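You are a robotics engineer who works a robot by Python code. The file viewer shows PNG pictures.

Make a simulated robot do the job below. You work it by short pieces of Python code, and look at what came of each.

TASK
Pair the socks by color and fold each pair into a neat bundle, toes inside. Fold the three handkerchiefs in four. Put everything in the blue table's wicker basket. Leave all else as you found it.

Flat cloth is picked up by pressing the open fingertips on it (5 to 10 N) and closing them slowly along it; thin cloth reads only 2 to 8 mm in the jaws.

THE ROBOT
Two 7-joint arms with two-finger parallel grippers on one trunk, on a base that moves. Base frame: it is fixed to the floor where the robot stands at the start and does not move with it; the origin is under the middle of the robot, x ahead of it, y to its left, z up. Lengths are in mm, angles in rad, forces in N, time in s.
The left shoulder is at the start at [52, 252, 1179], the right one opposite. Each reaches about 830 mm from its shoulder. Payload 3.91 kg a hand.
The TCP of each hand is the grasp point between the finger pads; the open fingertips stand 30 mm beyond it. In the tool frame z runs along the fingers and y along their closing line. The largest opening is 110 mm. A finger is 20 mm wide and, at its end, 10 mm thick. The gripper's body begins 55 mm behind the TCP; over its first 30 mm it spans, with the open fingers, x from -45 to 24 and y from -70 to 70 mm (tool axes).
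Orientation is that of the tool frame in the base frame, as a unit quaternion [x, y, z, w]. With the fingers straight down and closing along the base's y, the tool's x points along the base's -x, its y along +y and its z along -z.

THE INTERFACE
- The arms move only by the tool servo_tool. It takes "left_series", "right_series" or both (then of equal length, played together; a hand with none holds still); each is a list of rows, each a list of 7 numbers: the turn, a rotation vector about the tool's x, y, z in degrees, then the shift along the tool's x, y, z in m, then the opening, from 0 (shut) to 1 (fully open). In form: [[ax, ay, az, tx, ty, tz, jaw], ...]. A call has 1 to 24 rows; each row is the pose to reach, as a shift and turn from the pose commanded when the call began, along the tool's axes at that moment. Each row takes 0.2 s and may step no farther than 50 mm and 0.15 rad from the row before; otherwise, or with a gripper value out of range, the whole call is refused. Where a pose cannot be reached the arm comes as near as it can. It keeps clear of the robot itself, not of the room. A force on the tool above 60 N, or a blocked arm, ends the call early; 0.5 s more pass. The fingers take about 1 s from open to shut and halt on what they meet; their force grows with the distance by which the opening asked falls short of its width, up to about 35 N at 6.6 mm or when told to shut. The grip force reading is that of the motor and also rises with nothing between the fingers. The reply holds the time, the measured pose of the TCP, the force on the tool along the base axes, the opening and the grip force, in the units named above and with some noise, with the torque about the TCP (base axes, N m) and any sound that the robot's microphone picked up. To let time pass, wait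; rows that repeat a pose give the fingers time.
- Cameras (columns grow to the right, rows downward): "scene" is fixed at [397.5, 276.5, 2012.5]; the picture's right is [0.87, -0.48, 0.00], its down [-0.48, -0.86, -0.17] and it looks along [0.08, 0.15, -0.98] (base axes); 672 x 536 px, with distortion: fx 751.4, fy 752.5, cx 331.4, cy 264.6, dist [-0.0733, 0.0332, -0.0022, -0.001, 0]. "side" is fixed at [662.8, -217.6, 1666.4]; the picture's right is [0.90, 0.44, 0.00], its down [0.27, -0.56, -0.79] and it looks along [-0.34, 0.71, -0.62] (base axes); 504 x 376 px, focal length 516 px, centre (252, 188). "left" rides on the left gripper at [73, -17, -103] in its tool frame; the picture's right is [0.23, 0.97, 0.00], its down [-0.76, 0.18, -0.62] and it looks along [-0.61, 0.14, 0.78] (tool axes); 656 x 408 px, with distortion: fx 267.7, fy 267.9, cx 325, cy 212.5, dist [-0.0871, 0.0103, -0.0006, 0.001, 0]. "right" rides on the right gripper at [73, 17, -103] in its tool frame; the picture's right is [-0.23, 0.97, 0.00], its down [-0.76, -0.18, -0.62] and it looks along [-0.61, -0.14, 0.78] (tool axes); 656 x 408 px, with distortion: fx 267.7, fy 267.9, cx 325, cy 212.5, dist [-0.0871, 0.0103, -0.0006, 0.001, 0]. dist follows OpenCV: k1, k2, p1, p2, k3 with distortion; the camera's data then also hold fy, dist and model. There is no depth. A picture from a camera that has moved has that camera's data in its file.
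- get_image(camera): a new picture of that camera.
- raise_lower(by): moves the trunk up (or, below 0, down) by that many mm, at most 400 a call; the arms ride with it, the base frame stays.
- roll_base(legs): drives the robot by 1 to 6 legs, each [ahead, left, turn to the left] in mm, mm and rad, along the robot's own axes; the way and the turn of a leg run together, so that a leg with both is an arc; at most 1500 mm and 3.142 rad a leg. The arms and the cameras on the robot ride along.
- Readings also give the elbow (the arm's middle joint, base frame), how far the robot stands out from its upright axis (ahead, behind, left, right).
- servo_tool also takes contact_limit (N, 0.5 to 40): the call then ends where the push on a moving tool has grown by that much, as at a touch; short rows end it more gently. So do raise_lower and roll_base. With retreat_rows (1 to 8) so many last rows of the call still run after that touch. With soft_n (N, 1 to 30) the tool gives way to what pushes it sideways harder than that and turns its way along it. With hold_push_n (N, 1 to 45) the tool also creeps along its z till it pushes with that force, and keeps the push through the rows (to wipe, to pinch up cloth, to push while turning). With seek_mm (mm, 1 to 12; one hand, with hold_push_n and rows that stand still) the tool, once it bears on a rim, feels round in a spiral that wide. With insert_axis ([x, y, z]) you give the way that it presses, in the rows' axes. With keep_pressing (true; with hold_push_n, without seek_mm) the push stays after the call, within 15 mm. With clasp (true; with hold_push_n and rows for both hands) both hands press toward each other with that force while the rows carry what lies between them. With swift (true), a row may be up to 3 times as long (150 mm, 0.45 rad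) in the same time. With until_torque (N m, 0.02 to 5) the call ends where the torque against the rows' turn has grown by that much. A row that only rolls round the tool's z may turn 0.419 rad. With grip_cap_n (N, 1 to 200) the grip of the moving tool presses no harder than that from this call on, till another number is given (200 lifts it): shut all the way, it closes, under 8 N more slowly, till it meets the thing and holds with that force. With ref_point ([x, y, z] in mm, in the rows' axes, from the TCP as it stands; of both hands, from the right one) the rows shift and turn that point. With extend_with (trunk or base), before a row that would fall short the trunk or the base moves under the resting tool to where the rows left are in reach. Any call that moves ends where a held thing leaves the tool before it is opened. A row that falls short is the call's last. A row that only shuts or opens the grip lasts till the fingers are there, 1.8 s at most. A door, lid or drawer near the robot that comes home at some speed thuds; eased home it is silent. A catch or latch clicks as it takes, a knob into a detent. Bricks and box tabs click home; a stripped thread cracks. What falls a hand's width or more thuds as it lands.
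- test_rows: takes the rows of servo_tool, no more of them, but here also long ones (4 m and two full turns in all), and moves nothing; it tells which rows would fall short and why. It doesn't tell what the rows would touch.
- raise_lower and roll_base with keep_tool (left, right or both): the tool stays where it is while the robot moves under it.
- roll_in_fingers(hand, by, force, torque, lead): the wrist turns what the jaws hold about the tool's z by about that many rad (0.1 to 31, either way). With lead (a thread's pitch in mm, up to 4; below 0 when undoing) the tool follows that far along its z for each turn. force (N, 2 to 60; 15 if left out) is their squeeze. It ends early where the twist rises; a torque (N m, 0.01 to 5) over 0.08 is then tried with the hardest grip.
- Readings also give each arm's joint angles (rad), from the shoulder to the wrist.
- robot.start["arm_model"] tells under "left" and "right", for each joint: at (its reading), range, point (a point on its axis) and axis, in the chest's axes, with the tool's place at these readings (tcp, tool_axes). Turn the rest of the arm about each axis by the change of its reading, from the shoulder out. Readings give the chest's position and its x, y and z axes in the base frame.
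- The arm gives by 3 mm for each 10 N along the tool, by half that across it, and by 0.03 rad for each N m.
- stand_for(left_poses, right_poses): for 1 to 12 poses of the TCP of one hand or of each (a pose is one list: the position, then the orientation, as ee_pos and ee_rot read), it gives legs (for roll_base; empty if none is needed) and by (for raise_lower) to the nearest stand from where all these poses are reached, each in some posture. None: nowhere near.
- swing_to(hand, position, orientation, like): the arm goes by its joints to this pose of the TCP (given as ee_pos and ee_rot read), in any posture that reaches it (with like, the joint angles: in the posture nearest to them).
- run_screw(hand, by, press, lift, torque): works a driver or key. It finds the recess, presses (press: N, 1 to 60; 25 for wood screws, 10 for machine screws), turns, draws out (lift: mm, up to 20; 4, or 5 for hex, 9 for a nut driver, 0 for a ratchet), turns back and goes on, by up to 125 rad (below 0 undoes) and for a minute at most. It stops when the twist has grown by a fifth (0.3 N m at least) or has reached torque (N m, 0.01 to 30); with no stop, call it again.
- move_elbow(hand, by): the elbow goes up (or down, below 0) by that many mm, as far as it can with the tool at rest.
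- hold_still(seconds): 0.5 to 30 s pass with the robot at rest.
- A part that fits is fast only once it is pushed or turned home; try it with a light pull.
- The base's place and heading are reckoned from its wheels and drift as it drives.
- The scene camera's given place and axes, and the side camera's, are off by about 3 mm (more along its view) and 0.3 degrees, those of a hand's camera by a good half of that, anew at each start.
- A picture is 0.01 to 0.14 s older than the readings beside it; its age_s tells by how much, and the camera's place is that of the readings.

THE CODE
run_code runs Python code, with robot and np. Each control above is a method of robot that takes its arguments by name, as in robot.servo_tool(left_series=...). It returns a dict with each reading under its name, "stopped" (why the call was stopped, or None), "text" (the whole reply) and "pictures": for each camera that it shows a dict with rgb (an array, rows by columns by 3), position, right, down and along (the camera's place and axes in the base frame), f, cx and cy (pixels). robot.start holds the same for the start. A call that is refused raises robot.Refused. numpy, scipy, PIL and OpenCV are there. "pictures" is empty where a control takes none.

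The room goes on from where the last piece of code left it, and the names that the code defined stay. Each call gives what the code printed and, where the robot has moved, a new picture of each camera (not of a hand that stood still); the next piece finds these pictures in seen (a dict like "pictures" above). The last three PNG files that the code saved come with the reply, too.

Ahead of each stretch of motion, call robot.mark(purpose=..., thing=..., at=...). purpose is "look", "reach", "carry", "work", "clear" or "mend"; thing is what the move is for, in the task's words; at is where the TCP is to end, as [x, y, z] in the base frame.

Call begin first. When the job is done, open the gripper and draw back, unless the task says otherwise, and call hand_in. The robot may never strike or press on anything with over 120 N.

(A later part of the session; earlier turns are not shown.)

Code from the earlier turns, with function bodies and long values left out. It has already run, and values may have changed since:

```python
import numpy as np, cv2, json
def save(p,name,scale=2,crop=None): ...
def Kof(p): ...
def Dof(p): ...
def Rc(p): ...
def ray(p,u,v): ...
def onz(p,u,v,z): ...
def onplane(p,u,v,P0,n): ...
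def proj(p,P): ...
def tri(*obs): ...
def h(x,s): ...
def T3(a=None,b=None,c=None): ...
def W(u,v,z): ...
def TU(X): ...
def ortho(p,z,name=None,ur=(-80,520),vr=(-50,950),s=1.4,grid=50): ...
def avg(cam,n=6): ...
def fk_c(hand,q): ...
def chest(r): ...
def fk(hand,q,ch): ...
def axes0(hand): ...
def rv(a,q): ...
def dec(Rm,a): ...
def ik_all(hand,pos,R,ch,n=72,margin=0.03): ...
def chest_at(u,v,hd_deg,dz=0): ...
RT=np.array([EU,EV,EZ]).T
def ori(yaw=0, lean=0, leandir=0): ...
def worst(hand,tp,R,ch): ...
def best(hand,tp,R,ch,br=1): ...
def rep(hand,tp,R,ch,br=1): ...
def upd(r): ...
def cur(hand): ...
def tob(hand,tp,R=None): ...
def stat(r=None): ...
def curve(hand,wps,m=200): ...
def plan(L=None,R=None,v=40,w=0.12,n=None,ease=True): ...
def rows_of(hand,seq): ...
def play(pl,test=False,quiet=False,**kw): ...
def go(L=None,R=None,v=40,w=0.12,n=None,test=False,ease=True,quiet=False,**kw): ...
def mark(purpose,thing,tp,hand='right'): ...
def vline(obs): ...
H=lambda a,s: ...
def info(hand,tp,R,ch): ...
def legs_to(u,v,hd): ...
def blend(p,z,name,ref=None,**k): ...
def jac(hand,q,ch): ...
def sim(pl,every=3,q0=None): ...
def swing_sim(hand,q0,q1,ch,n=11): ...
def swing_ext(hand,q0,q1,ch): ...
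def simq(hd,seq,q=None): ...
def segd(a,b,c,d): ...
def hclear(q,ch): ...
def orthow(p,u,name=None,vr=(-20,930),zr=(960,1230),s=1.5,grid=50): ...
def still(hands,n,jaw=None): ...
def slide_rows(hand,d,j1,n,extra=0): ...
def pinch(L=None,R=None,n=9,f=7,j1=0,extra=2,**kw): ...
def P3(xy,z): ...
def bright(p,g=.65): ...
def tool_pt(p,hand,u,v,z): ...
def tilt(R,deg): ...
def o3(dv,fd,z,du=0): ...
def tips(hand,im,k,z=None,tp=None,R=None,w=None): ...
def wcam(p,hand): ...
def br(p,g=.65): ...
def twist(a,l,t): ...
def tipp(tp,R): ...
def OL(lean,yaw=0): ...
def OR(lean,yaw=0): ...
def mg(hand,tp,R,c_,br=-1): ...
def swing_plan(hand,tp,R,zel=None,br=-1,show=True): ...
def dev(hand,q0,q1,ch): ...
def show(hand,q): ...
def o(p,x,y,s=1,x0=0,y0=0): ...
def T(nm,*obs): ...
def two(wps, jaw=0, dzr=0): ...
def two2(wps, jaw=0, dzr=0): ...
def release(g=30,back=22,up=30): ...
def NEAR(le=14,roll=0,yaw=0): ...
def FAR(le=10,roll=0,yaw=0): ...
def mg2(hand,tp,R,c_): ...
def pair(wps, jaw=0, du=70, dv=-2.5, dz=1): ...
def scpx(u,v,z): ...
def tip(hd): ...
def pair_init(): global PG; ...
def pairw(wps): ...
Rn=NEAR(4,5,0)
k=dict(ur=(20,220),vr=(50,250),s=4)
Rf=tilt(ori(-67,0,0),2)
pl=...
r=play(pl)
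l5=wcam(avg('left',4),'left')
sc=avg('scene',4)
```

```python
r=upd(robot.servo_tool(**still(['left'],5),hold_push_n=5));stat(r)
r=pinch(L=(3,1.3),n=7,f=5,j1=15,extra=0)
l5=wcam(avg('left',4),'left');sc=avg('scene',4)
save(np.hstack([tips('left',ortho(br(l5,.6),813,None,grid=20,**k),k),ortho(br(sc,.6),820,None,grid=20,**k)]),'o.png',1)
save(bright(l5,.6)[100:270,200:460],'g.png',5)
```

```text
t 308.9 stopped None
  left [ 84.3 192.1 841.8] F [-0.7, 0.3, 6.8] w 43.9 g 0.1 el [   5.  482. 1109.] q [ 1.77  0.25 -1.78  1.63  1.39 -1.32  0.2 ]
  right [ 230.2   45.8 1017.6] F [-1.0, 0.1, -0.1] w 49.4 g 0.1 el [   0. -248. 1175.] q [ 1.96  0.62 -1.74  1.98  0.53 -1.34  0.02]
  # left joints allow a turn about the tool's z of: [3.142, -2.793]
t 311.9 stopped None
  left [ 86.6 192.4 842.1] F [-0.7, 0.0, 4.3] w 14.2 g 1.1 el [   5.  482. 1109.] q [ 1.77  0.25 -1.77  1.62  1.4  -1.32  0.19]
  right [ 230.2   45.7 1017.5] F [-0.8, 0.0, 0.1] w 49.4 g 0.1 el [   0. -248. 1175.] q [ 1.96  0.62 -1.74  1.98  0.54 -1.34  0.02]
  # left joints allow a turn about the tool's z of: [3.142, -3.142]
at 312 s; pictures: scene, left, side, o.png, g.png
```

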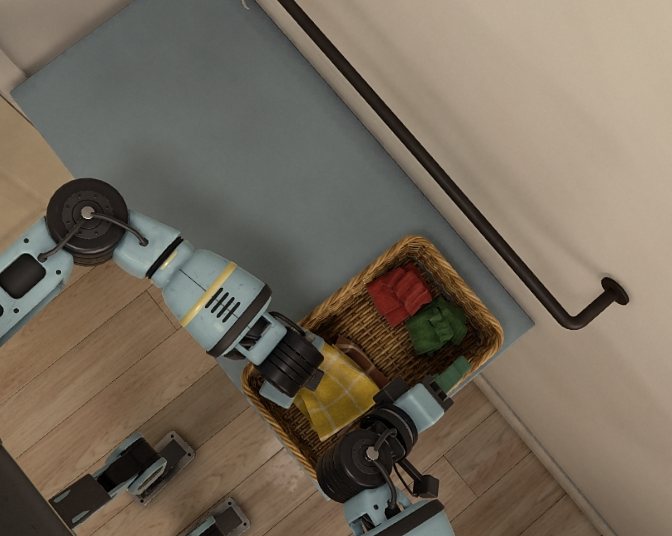

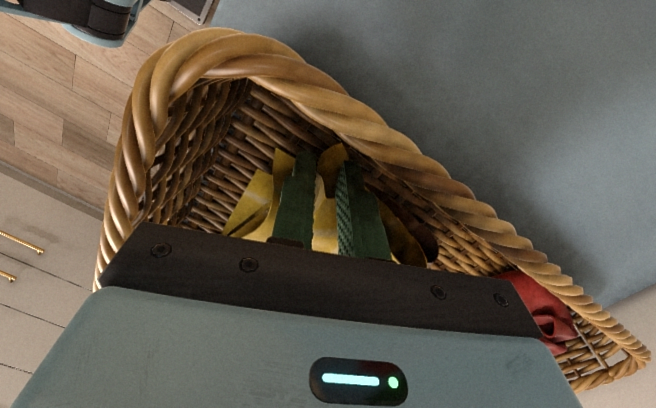

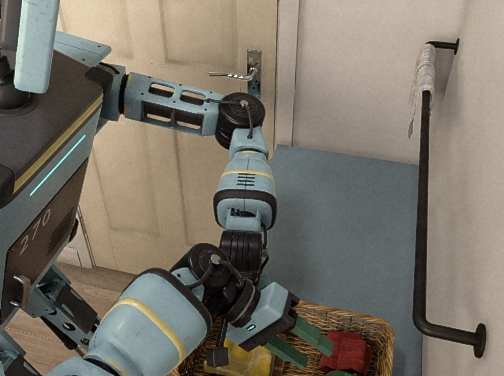

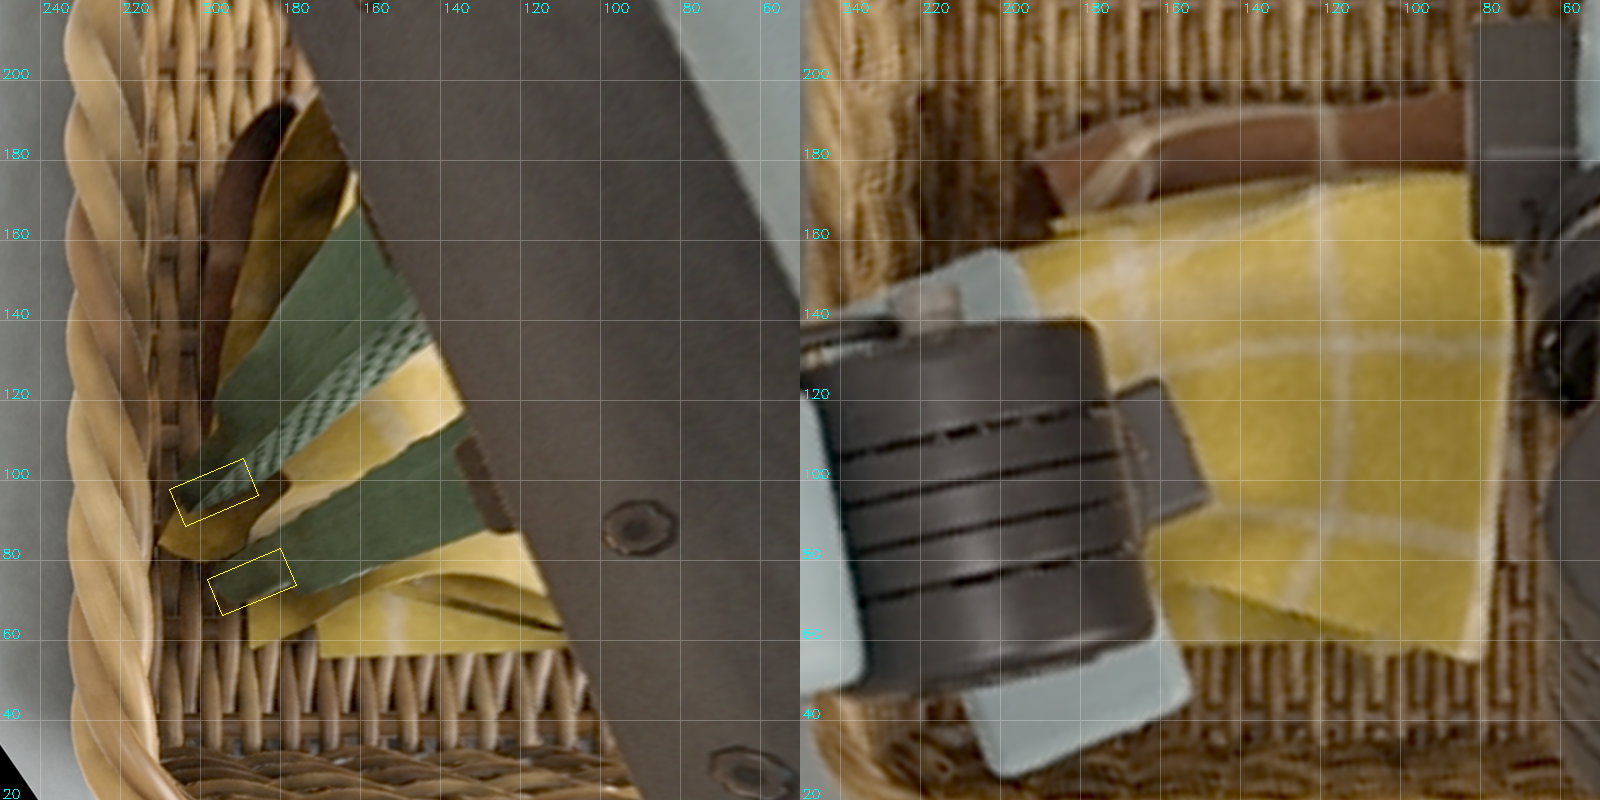

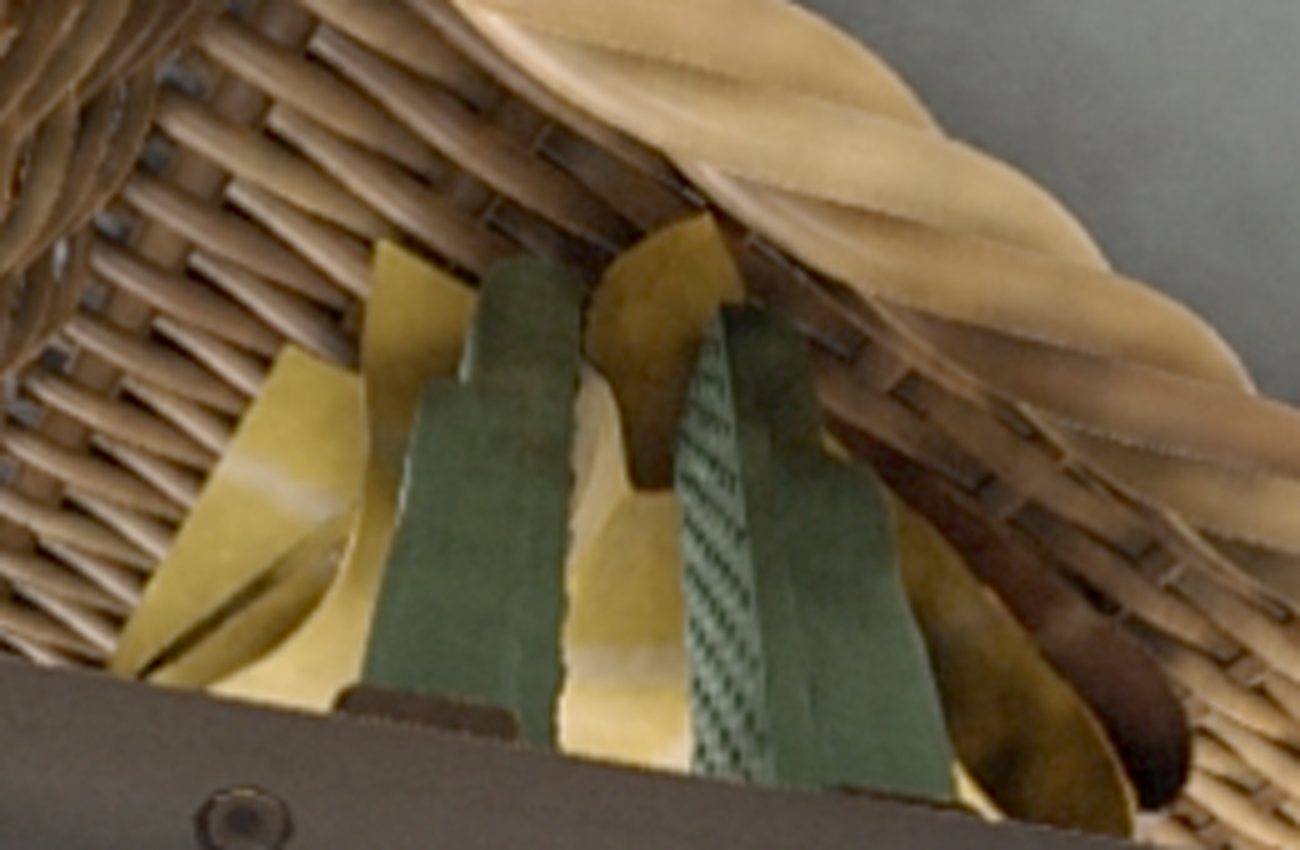

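```python
r=pinch(L=(-4,-2),n=5,f=5,j1=0,extra=1)
p,R=cur('left')
r=go(L=[(p+[-1,-3,14],R,0),(p+[-4,-22,52],R,0)],v=12)
l5=wcam(avg('left',4),'left');sc=avg('scene',4);r5=wcam(avg('right',3),'right')
save(ortho(br(sc,.6),825,None,grid=20,**k),'o.png',1)
save(bright(l5,.6)[60:290,170:500],'g.png',4)
```

```text
t 314.7 stopped None
  left [ 82.9 190.8 842.3] F [0.5, 1.0, 5.9] w 1.7 g 34.8 el [   6.  481. 1109.] q [ 1.77  0.25 -1.77  1.63  1.39 -1.33  0.2 ]
  right [ 230.3   45.8 1017.6] F [-0.8, 0.1, 0.0] w 49.4 g 0.0 el [   0. -248. 1175.] q [ 1.96  0.62 -1.74  1.98  0.53 -1.34  0.02]
  # left joints allow a turn about the tool's z of: [3.142, -2.793]
t 316.3 stopped None
  left [ 79.2 169.  892.9] F [0.0, 0.1, -0.1] w 1.7 g 35.0 el [  13.  467. 1131.] q [ 1.83  0.21 -1.7   1.66  1.46 -1.42  0.24]
  right [ 230.5   45.8 1017.5] F [-0.5, 0.1, 0.1] w 49.4 g 0.1 el [   0. -248. 1175.] q [ 1.97  0.62 -1.74  1.98  0.54 -1.34  0.02]
  # left joints allow a turn about the tool's z of: [3.142, -2.793]
at 316 s; pictures: scene, left, side, o.png, g.png
```

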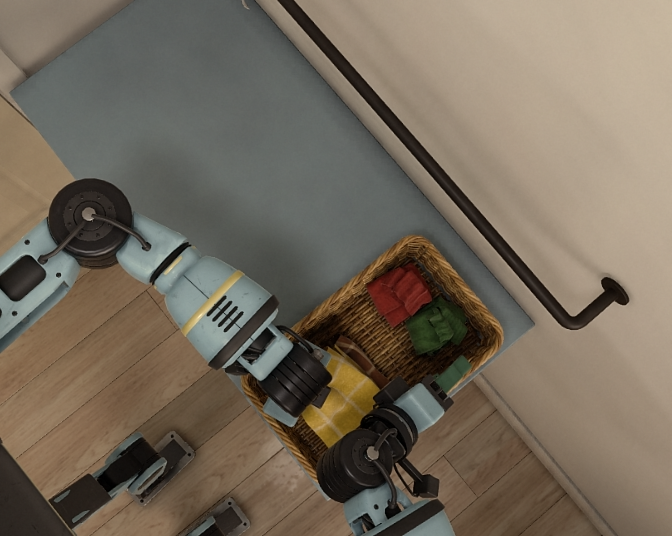

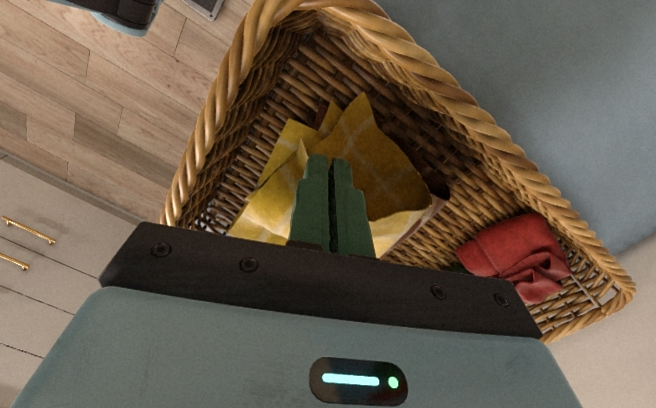

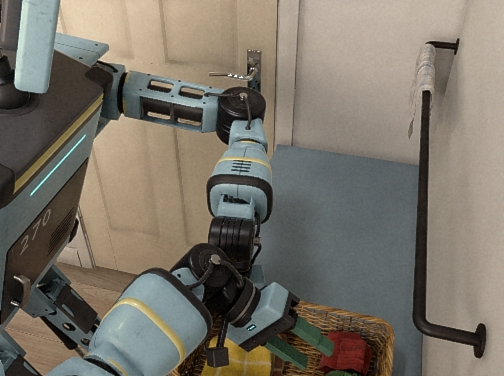

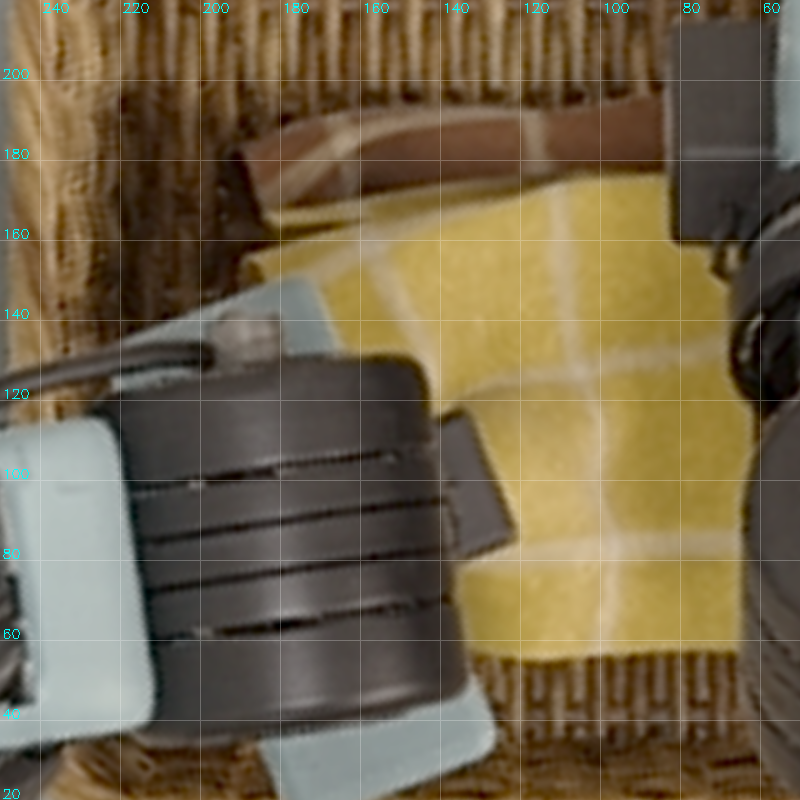

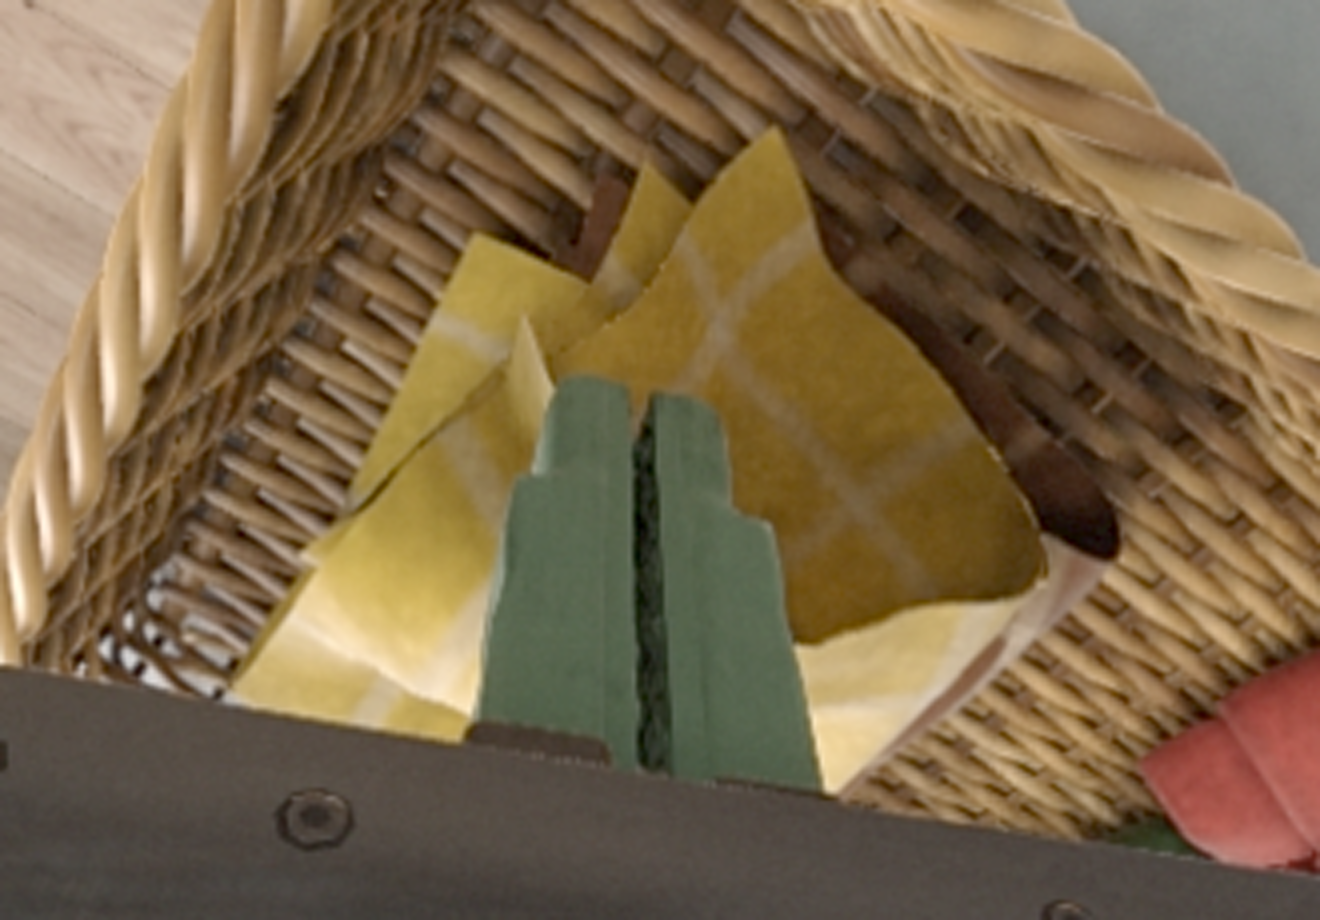

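```python
for nm,(x,y) in dict(IL=(779,126),IR=(646,160),OR=(476,232),brown=(600,175),ILcross=(720,322),ILs4=(850,492),tube=(1045,560)).items():
    print(nm,[TU(onz(*o(l5,x,y,4,170,60),z)).round() for z in(814,820)])
print(tip('left'))
save(tips('left',ortho(br(l5,.6),815,None,grid=20,**k),k),'o.png',1)
sd=avg('side',5);save(br(sd,.6),'sd.png',7,(180,270,330,376))
save(br(r5,.6),'r.png',4,(480,100,656,360))
```

```text
IL [array([ 81., 208., 814.]), array([ 80., 208., 820.])]
IR [array([ 67., 191., 814.]), array([ 66., 192., 820.])]
OR [array([ 50., 164., 814.]), array([ 50., 166., 820.])]
brown [array([ 62., 184., 814.]), array([ 61., 186., 820.])]
ILcross [array([ 94., 176., 814.]), array([ 92., 178., 820.])]
ILs4 [array([137., 163., 814.]), array([134., 166., 820.])]
tube [array([181., 176., 814.]), array([176., 178., 820.])]
[ 78.17519471 168.67233966 862.91778016]
at 316 s; pictures: o.png, sd.png, r.png
```

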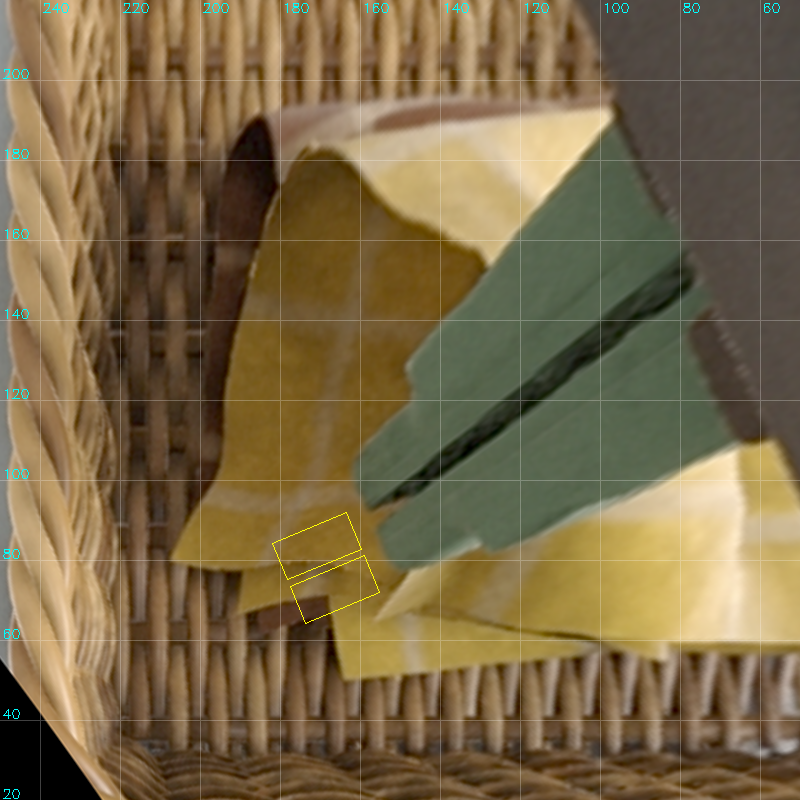

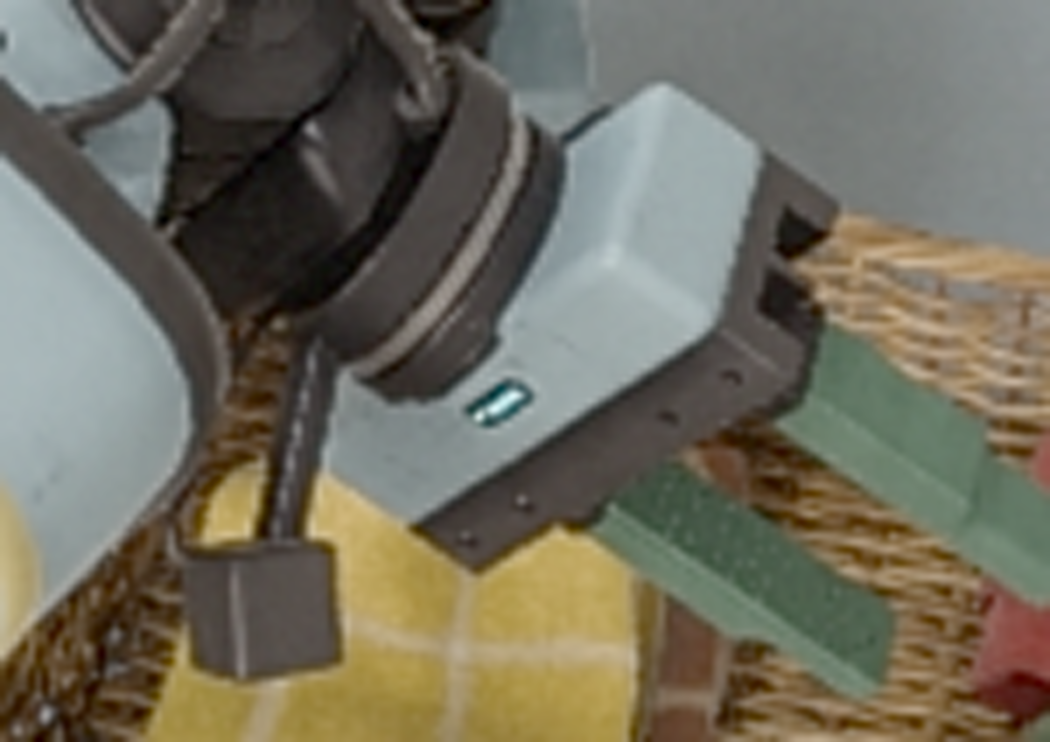

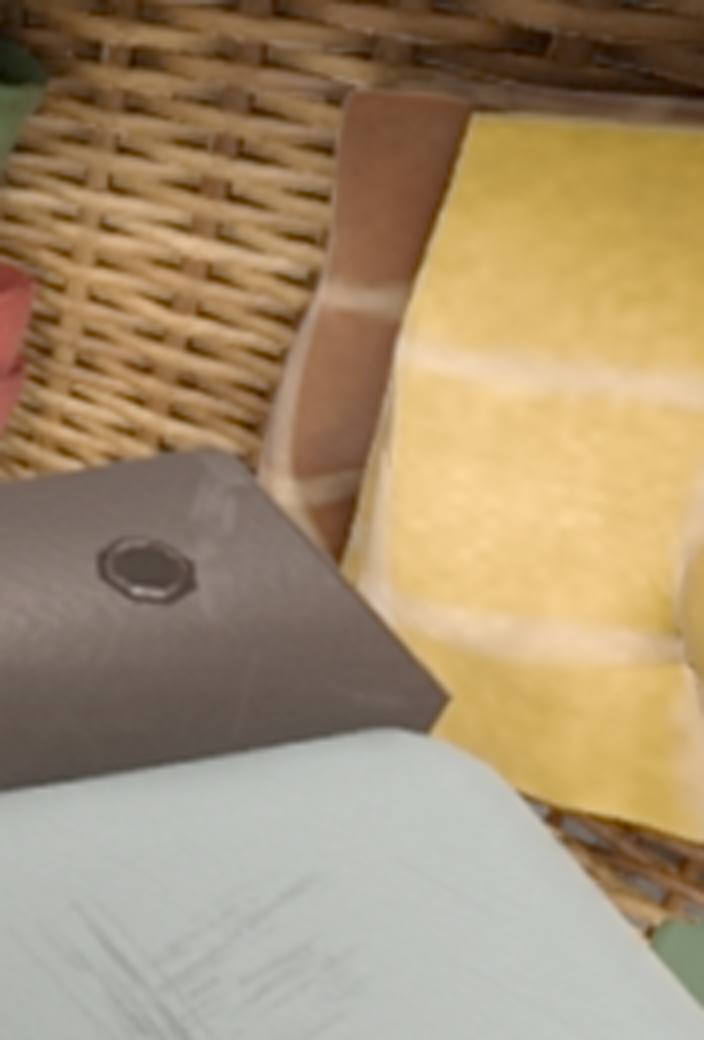

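```python
R1=ori(-78,0,0);R2=ori(-90,0,0);R3=ori(-97,0,0)
pl=plan(L=[(tipp((108,188,856),R1),R1,0),(tipp((122,195,826),R1),R1,0),(tipp((112,195,825),R2),R2,20),(tipp((98,197,824),R3),R3,46)],v=12,w=.08);play(pl,test=True)
r=play(pl)
l5=wcam(avg('left',4),'left');sc=avg('scene',4)
save(np.hstack([tips('left',ortho(br(l5,.6),815,None,grid=20,**k),k),ortho(br(sc,.6),822,None,grid=20,**k)]),'o.png',1)
save(bright(l5,.6)[80:270,170:500],'g.png',4)
```

```text
11 rows: every row is in reach
t 319.3 stopped None
  left [ 97.6 197.  852.8] F [0.2, -0.4, -0.4] w 45.6 g 0.1 el [   7.  482. 1122.] q [ 1.8   0.25 -1.79  1.62  1.4  -1.32 -0.32]
  right [ 230.6   45.6 1017.2] F [-0.6, 0.2, -0.1] w 49.4 g 0.0 el [   0. -248. 1176.] q [ 1.96  0.62 -1.74  1.98  0.53 -1.34  0.02]
  # left joints allow a turn about the tool's z of: [2.618, -3.665]
at 319 s; pictures: scene, left, side, o.png, g.png
```

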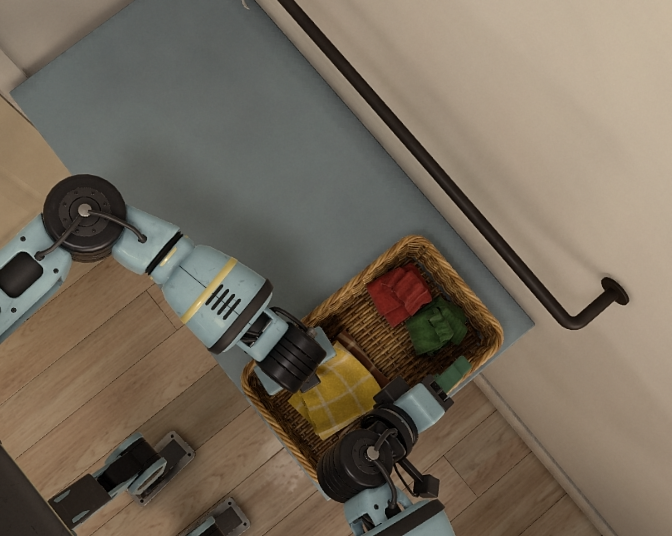

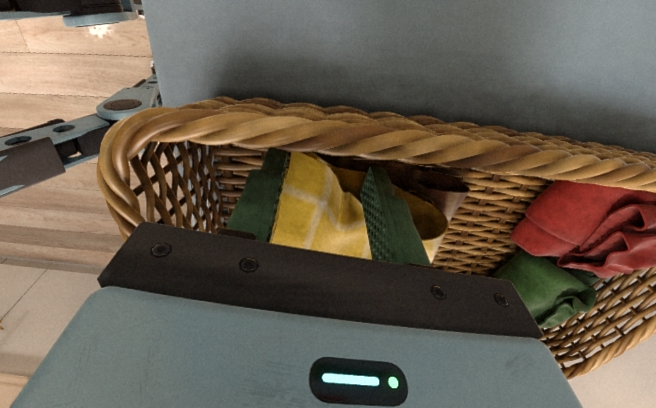

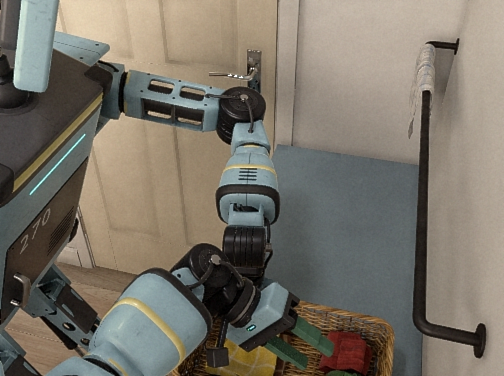

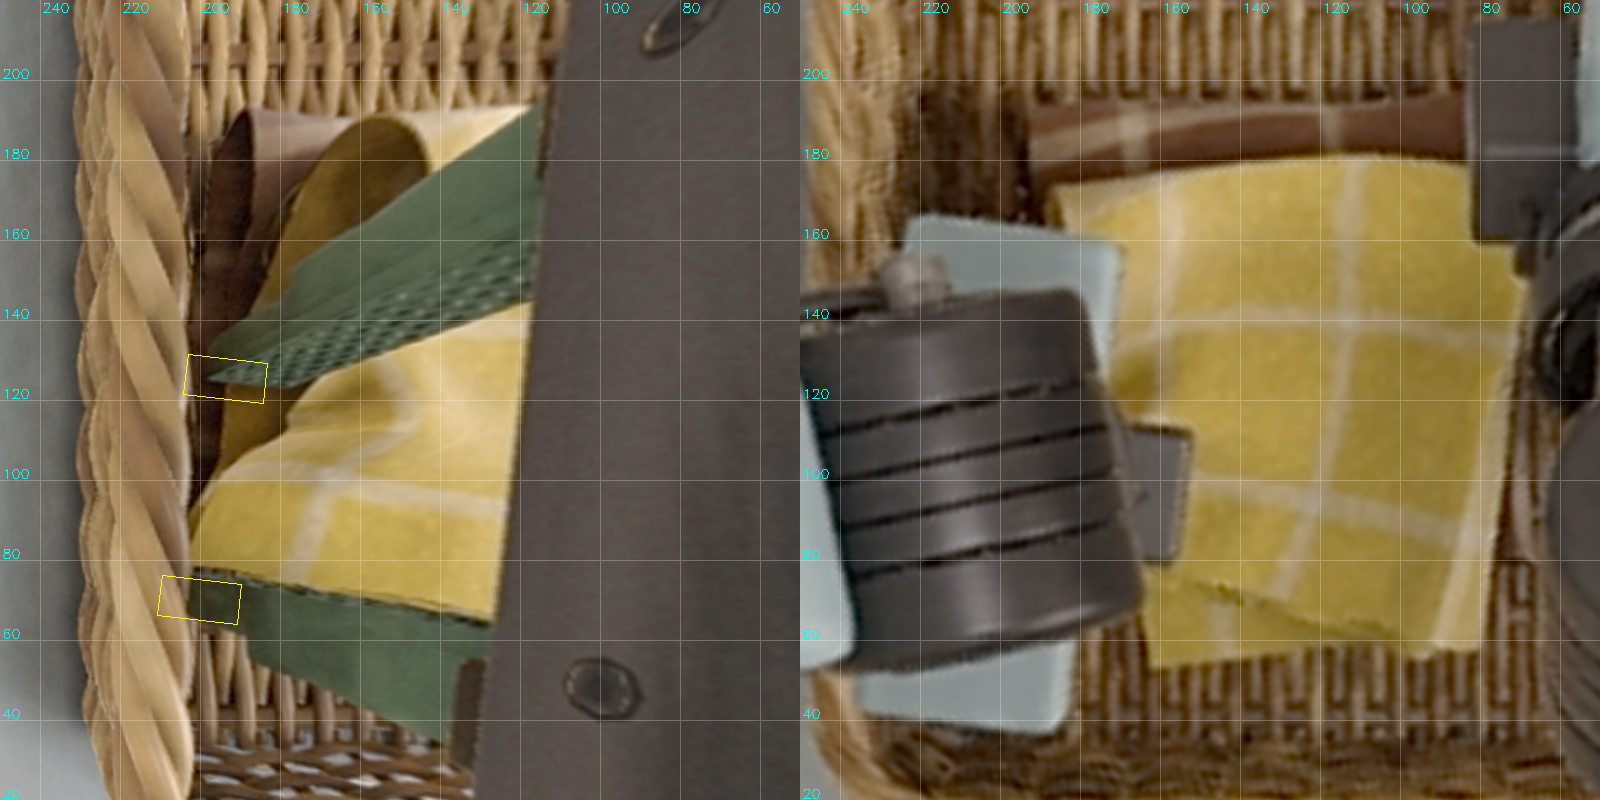

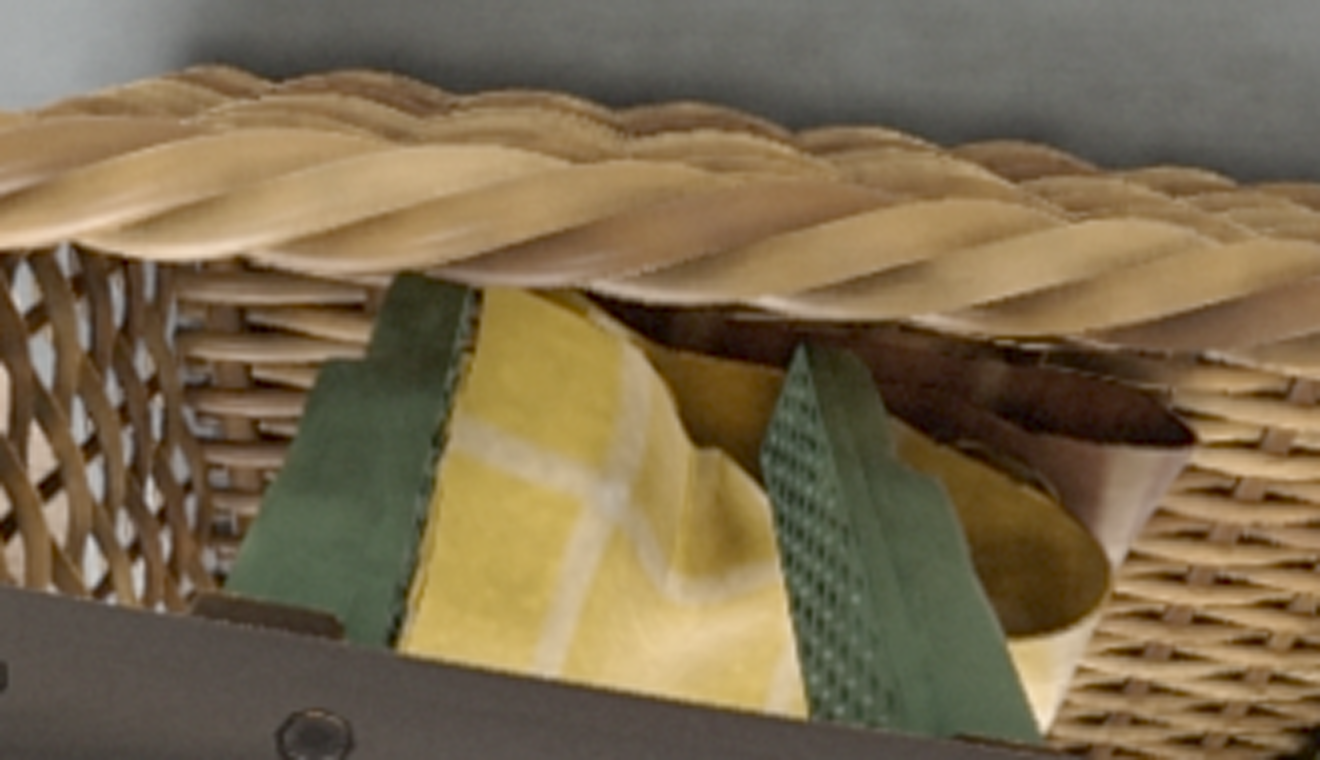

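```python
R3=tilt(ori(-96,0,0),-2)
r=go(L=[(tipp((96,191.5,820),R3),R3,46)],v=6,quiet=True)
r=upd(robot.servo_tool(**still(['left'],5),hold_push_n=6));stat(r)
r=pinch(L=(14,-1.5),n=9,f=6,j1=0,extra=1)
p,R=cur('left')
r=go(L=[(p+[-2,-6,28],R,0)],v=10)
l5=wcam(avg('left',4),'left');sc=avg('scene',4)
save(np.hstack([tips('left',ortho(br(l5,.6),815,None,grid=20,**k),k),ortho(br(sc,.6),822,None,grid=20,**k)]),'o.png',1)
save(bright(l5,.6)[80:270,170:500],'g.png',4)
```

```text
t 321.4 stopped None
  left [ 95.4 191.5 841.6] F [-0.7, 0.4, 6.6] w 45.6 g 0.0 el [   7.  478. 1116.] q [ 1.78  0.24 -1.8   1.62  1.35 -1.3  -0.28]
  right [ 230.1   45.8 1017.6] F [-0.3, 0.1, -0.1] w 49.4 g 0.1 el [   0. -248. 1176.] q [ 1.96  0.62 -1.74  1.98  0.53 -1.34  0.02]
  # left joints allow a turn about the tool's z of: [2.618, -3.84]
t 323.6 stopped None
  left [109.4 189.8 842.1] F [-1.9, 0.1, 5.9] w 5.3 g 9.3 el [   8.  473. 1115.] q [ 1.78  0.23 -1.79  1.57  1.36 -1.3  -0.32]
  right [ 230.1   45.7 1017.6] F [-0.4, 0.0, 0.1] w 49.4 g 0.1 el [   0. -248. 1176.] q [ 1.96  0.62 -1.74  1.98  0.53 -1.34  0.02]
  # left joints allow a turn about the tool's z of: [2.618, -3.84]
t 324.9 stopped None
  left [107.4 183.8 867.8] F [-0.2, -0.1, -0.1] w 5.0 g 8.6 el [  10.  473. 1127.] q [ 1.82  0.22 -1.76  1.6   1.39 -1.34 -0.3 ]
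  right [ 230.5   45.8 1017.6] F [-0.8, 0.1, -0.1] w 49.4 g 0.1 el [   0. -248. 1176.] q [ 1.96  0.62 -1.74  1.98  0.53 -1.34  0.02]
  # left joints allow a turn about the tool's z of: [2.618, -3.665]
at 325 s; pictures: scene, left, side, o.png, g.png
```

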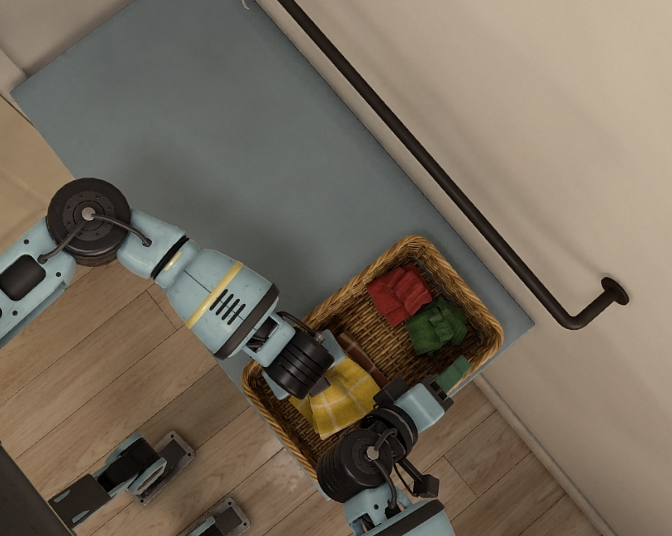

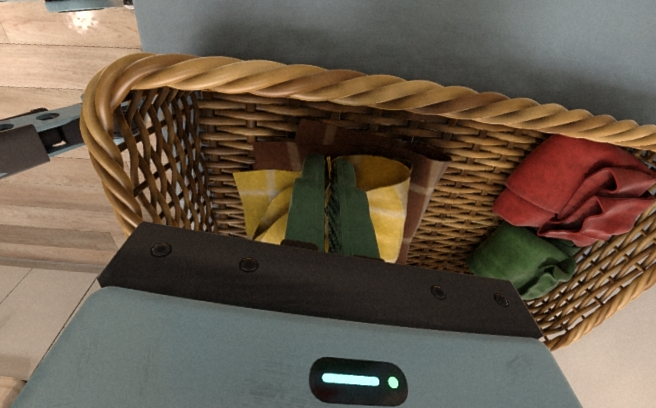

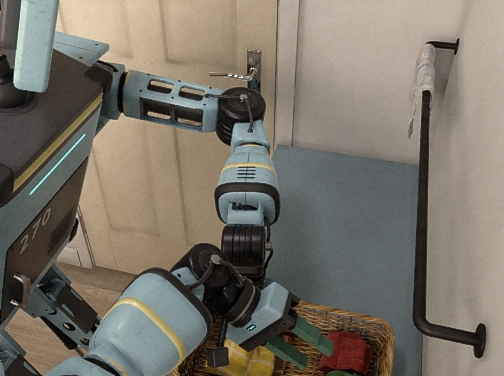

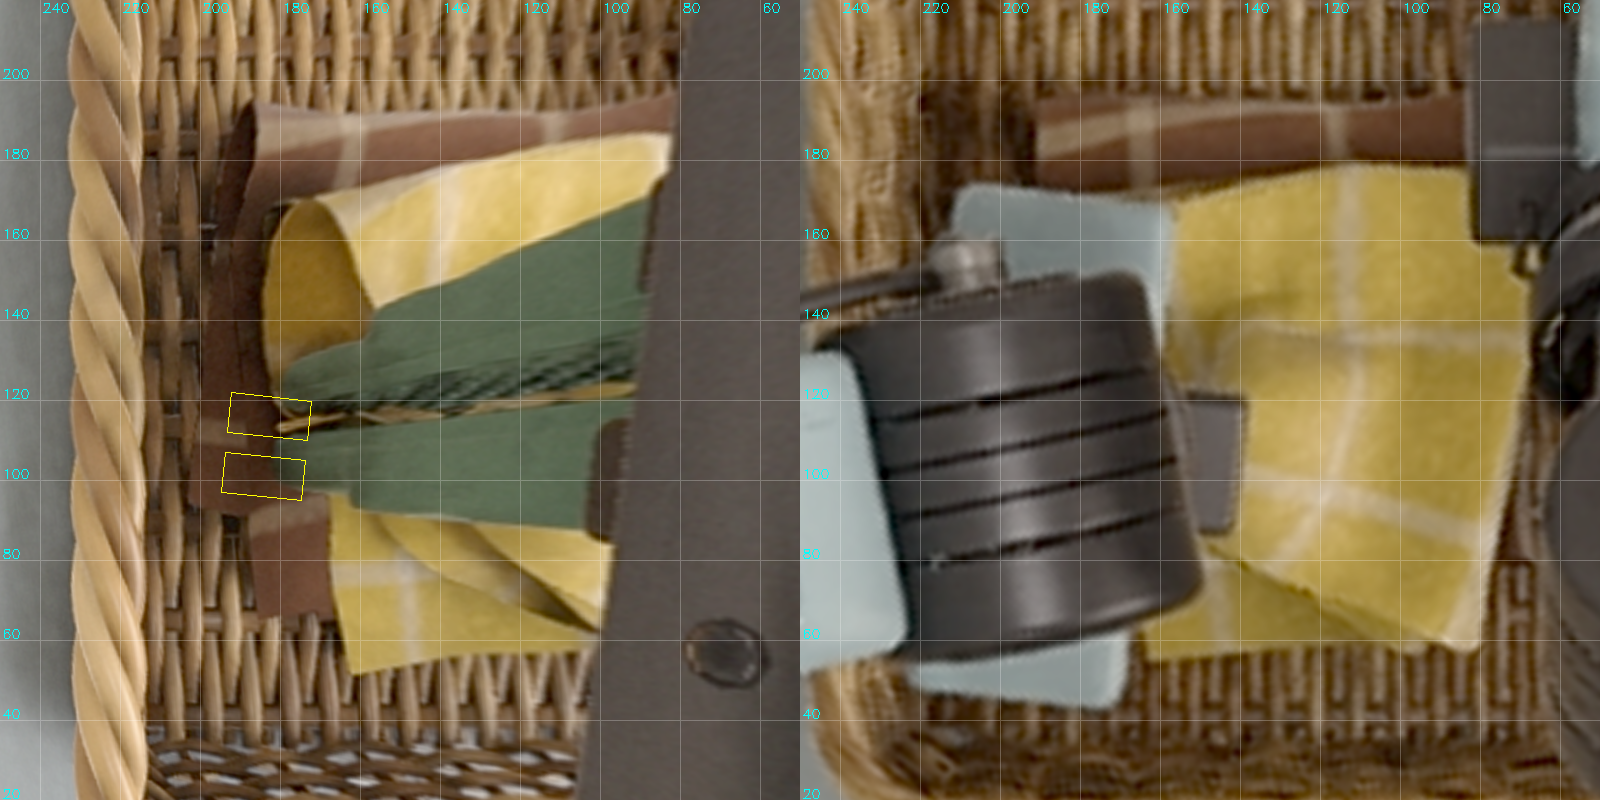

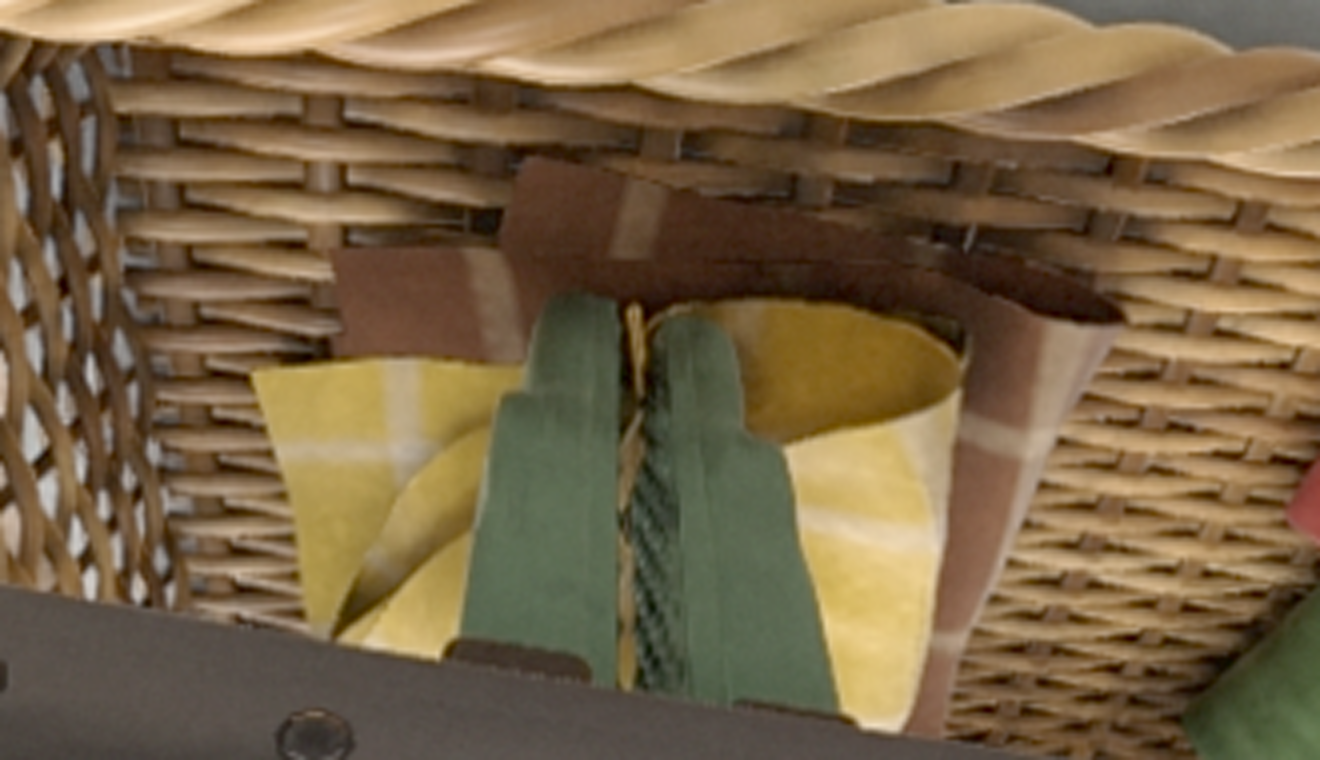

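```python
Ra=OL(4,2);Rb=OL(12,4)
pl=plan(L=[(tipp((102,166,856),Ra),Ra,0),(tipp((97,160,846),Rb),Rb,0),(tipp((98,166,826),Rb),Rb,0)],v=10,w=.08);play(pl,test=True)
r=play(pl)
l5=wcam(avg('left',4),'left');sc=avg('scene',4)
save(np.hstack([tips('left',ortho(br(l5,.6),815,None,grid=20,**k),k),ortho(br(sc,.6),822,None,grid=20,**k)]),'o.png',1)
save(bright(l5,.6)[80:270,170:500],'g.png',4)
```

```text
8 rows: every row is in reach
t 327.1 stopped None
  left [ 91.7 166.  855.3] F [0.2, 0.0, 0.7] w 4.8 g 8.3 el [  13.  456. 1126.] q [ 1.83  0.17 -1.83  1.71  1.18 -1.33  0.09]
  right [ 230.6   45.7 1017.5] F [-1.0, 0.1, -0.4] w 49.4 g 0.1 el [   0. -248. 1175.] q [ 1.97  0.62 -1.74  1.98  0.54 -1.34  0.02]
  # left joints allow a turn about the tool's z of: [3.142, -3.84]
at 327 s; pictures: scene, left, side, o.png, g.png
```

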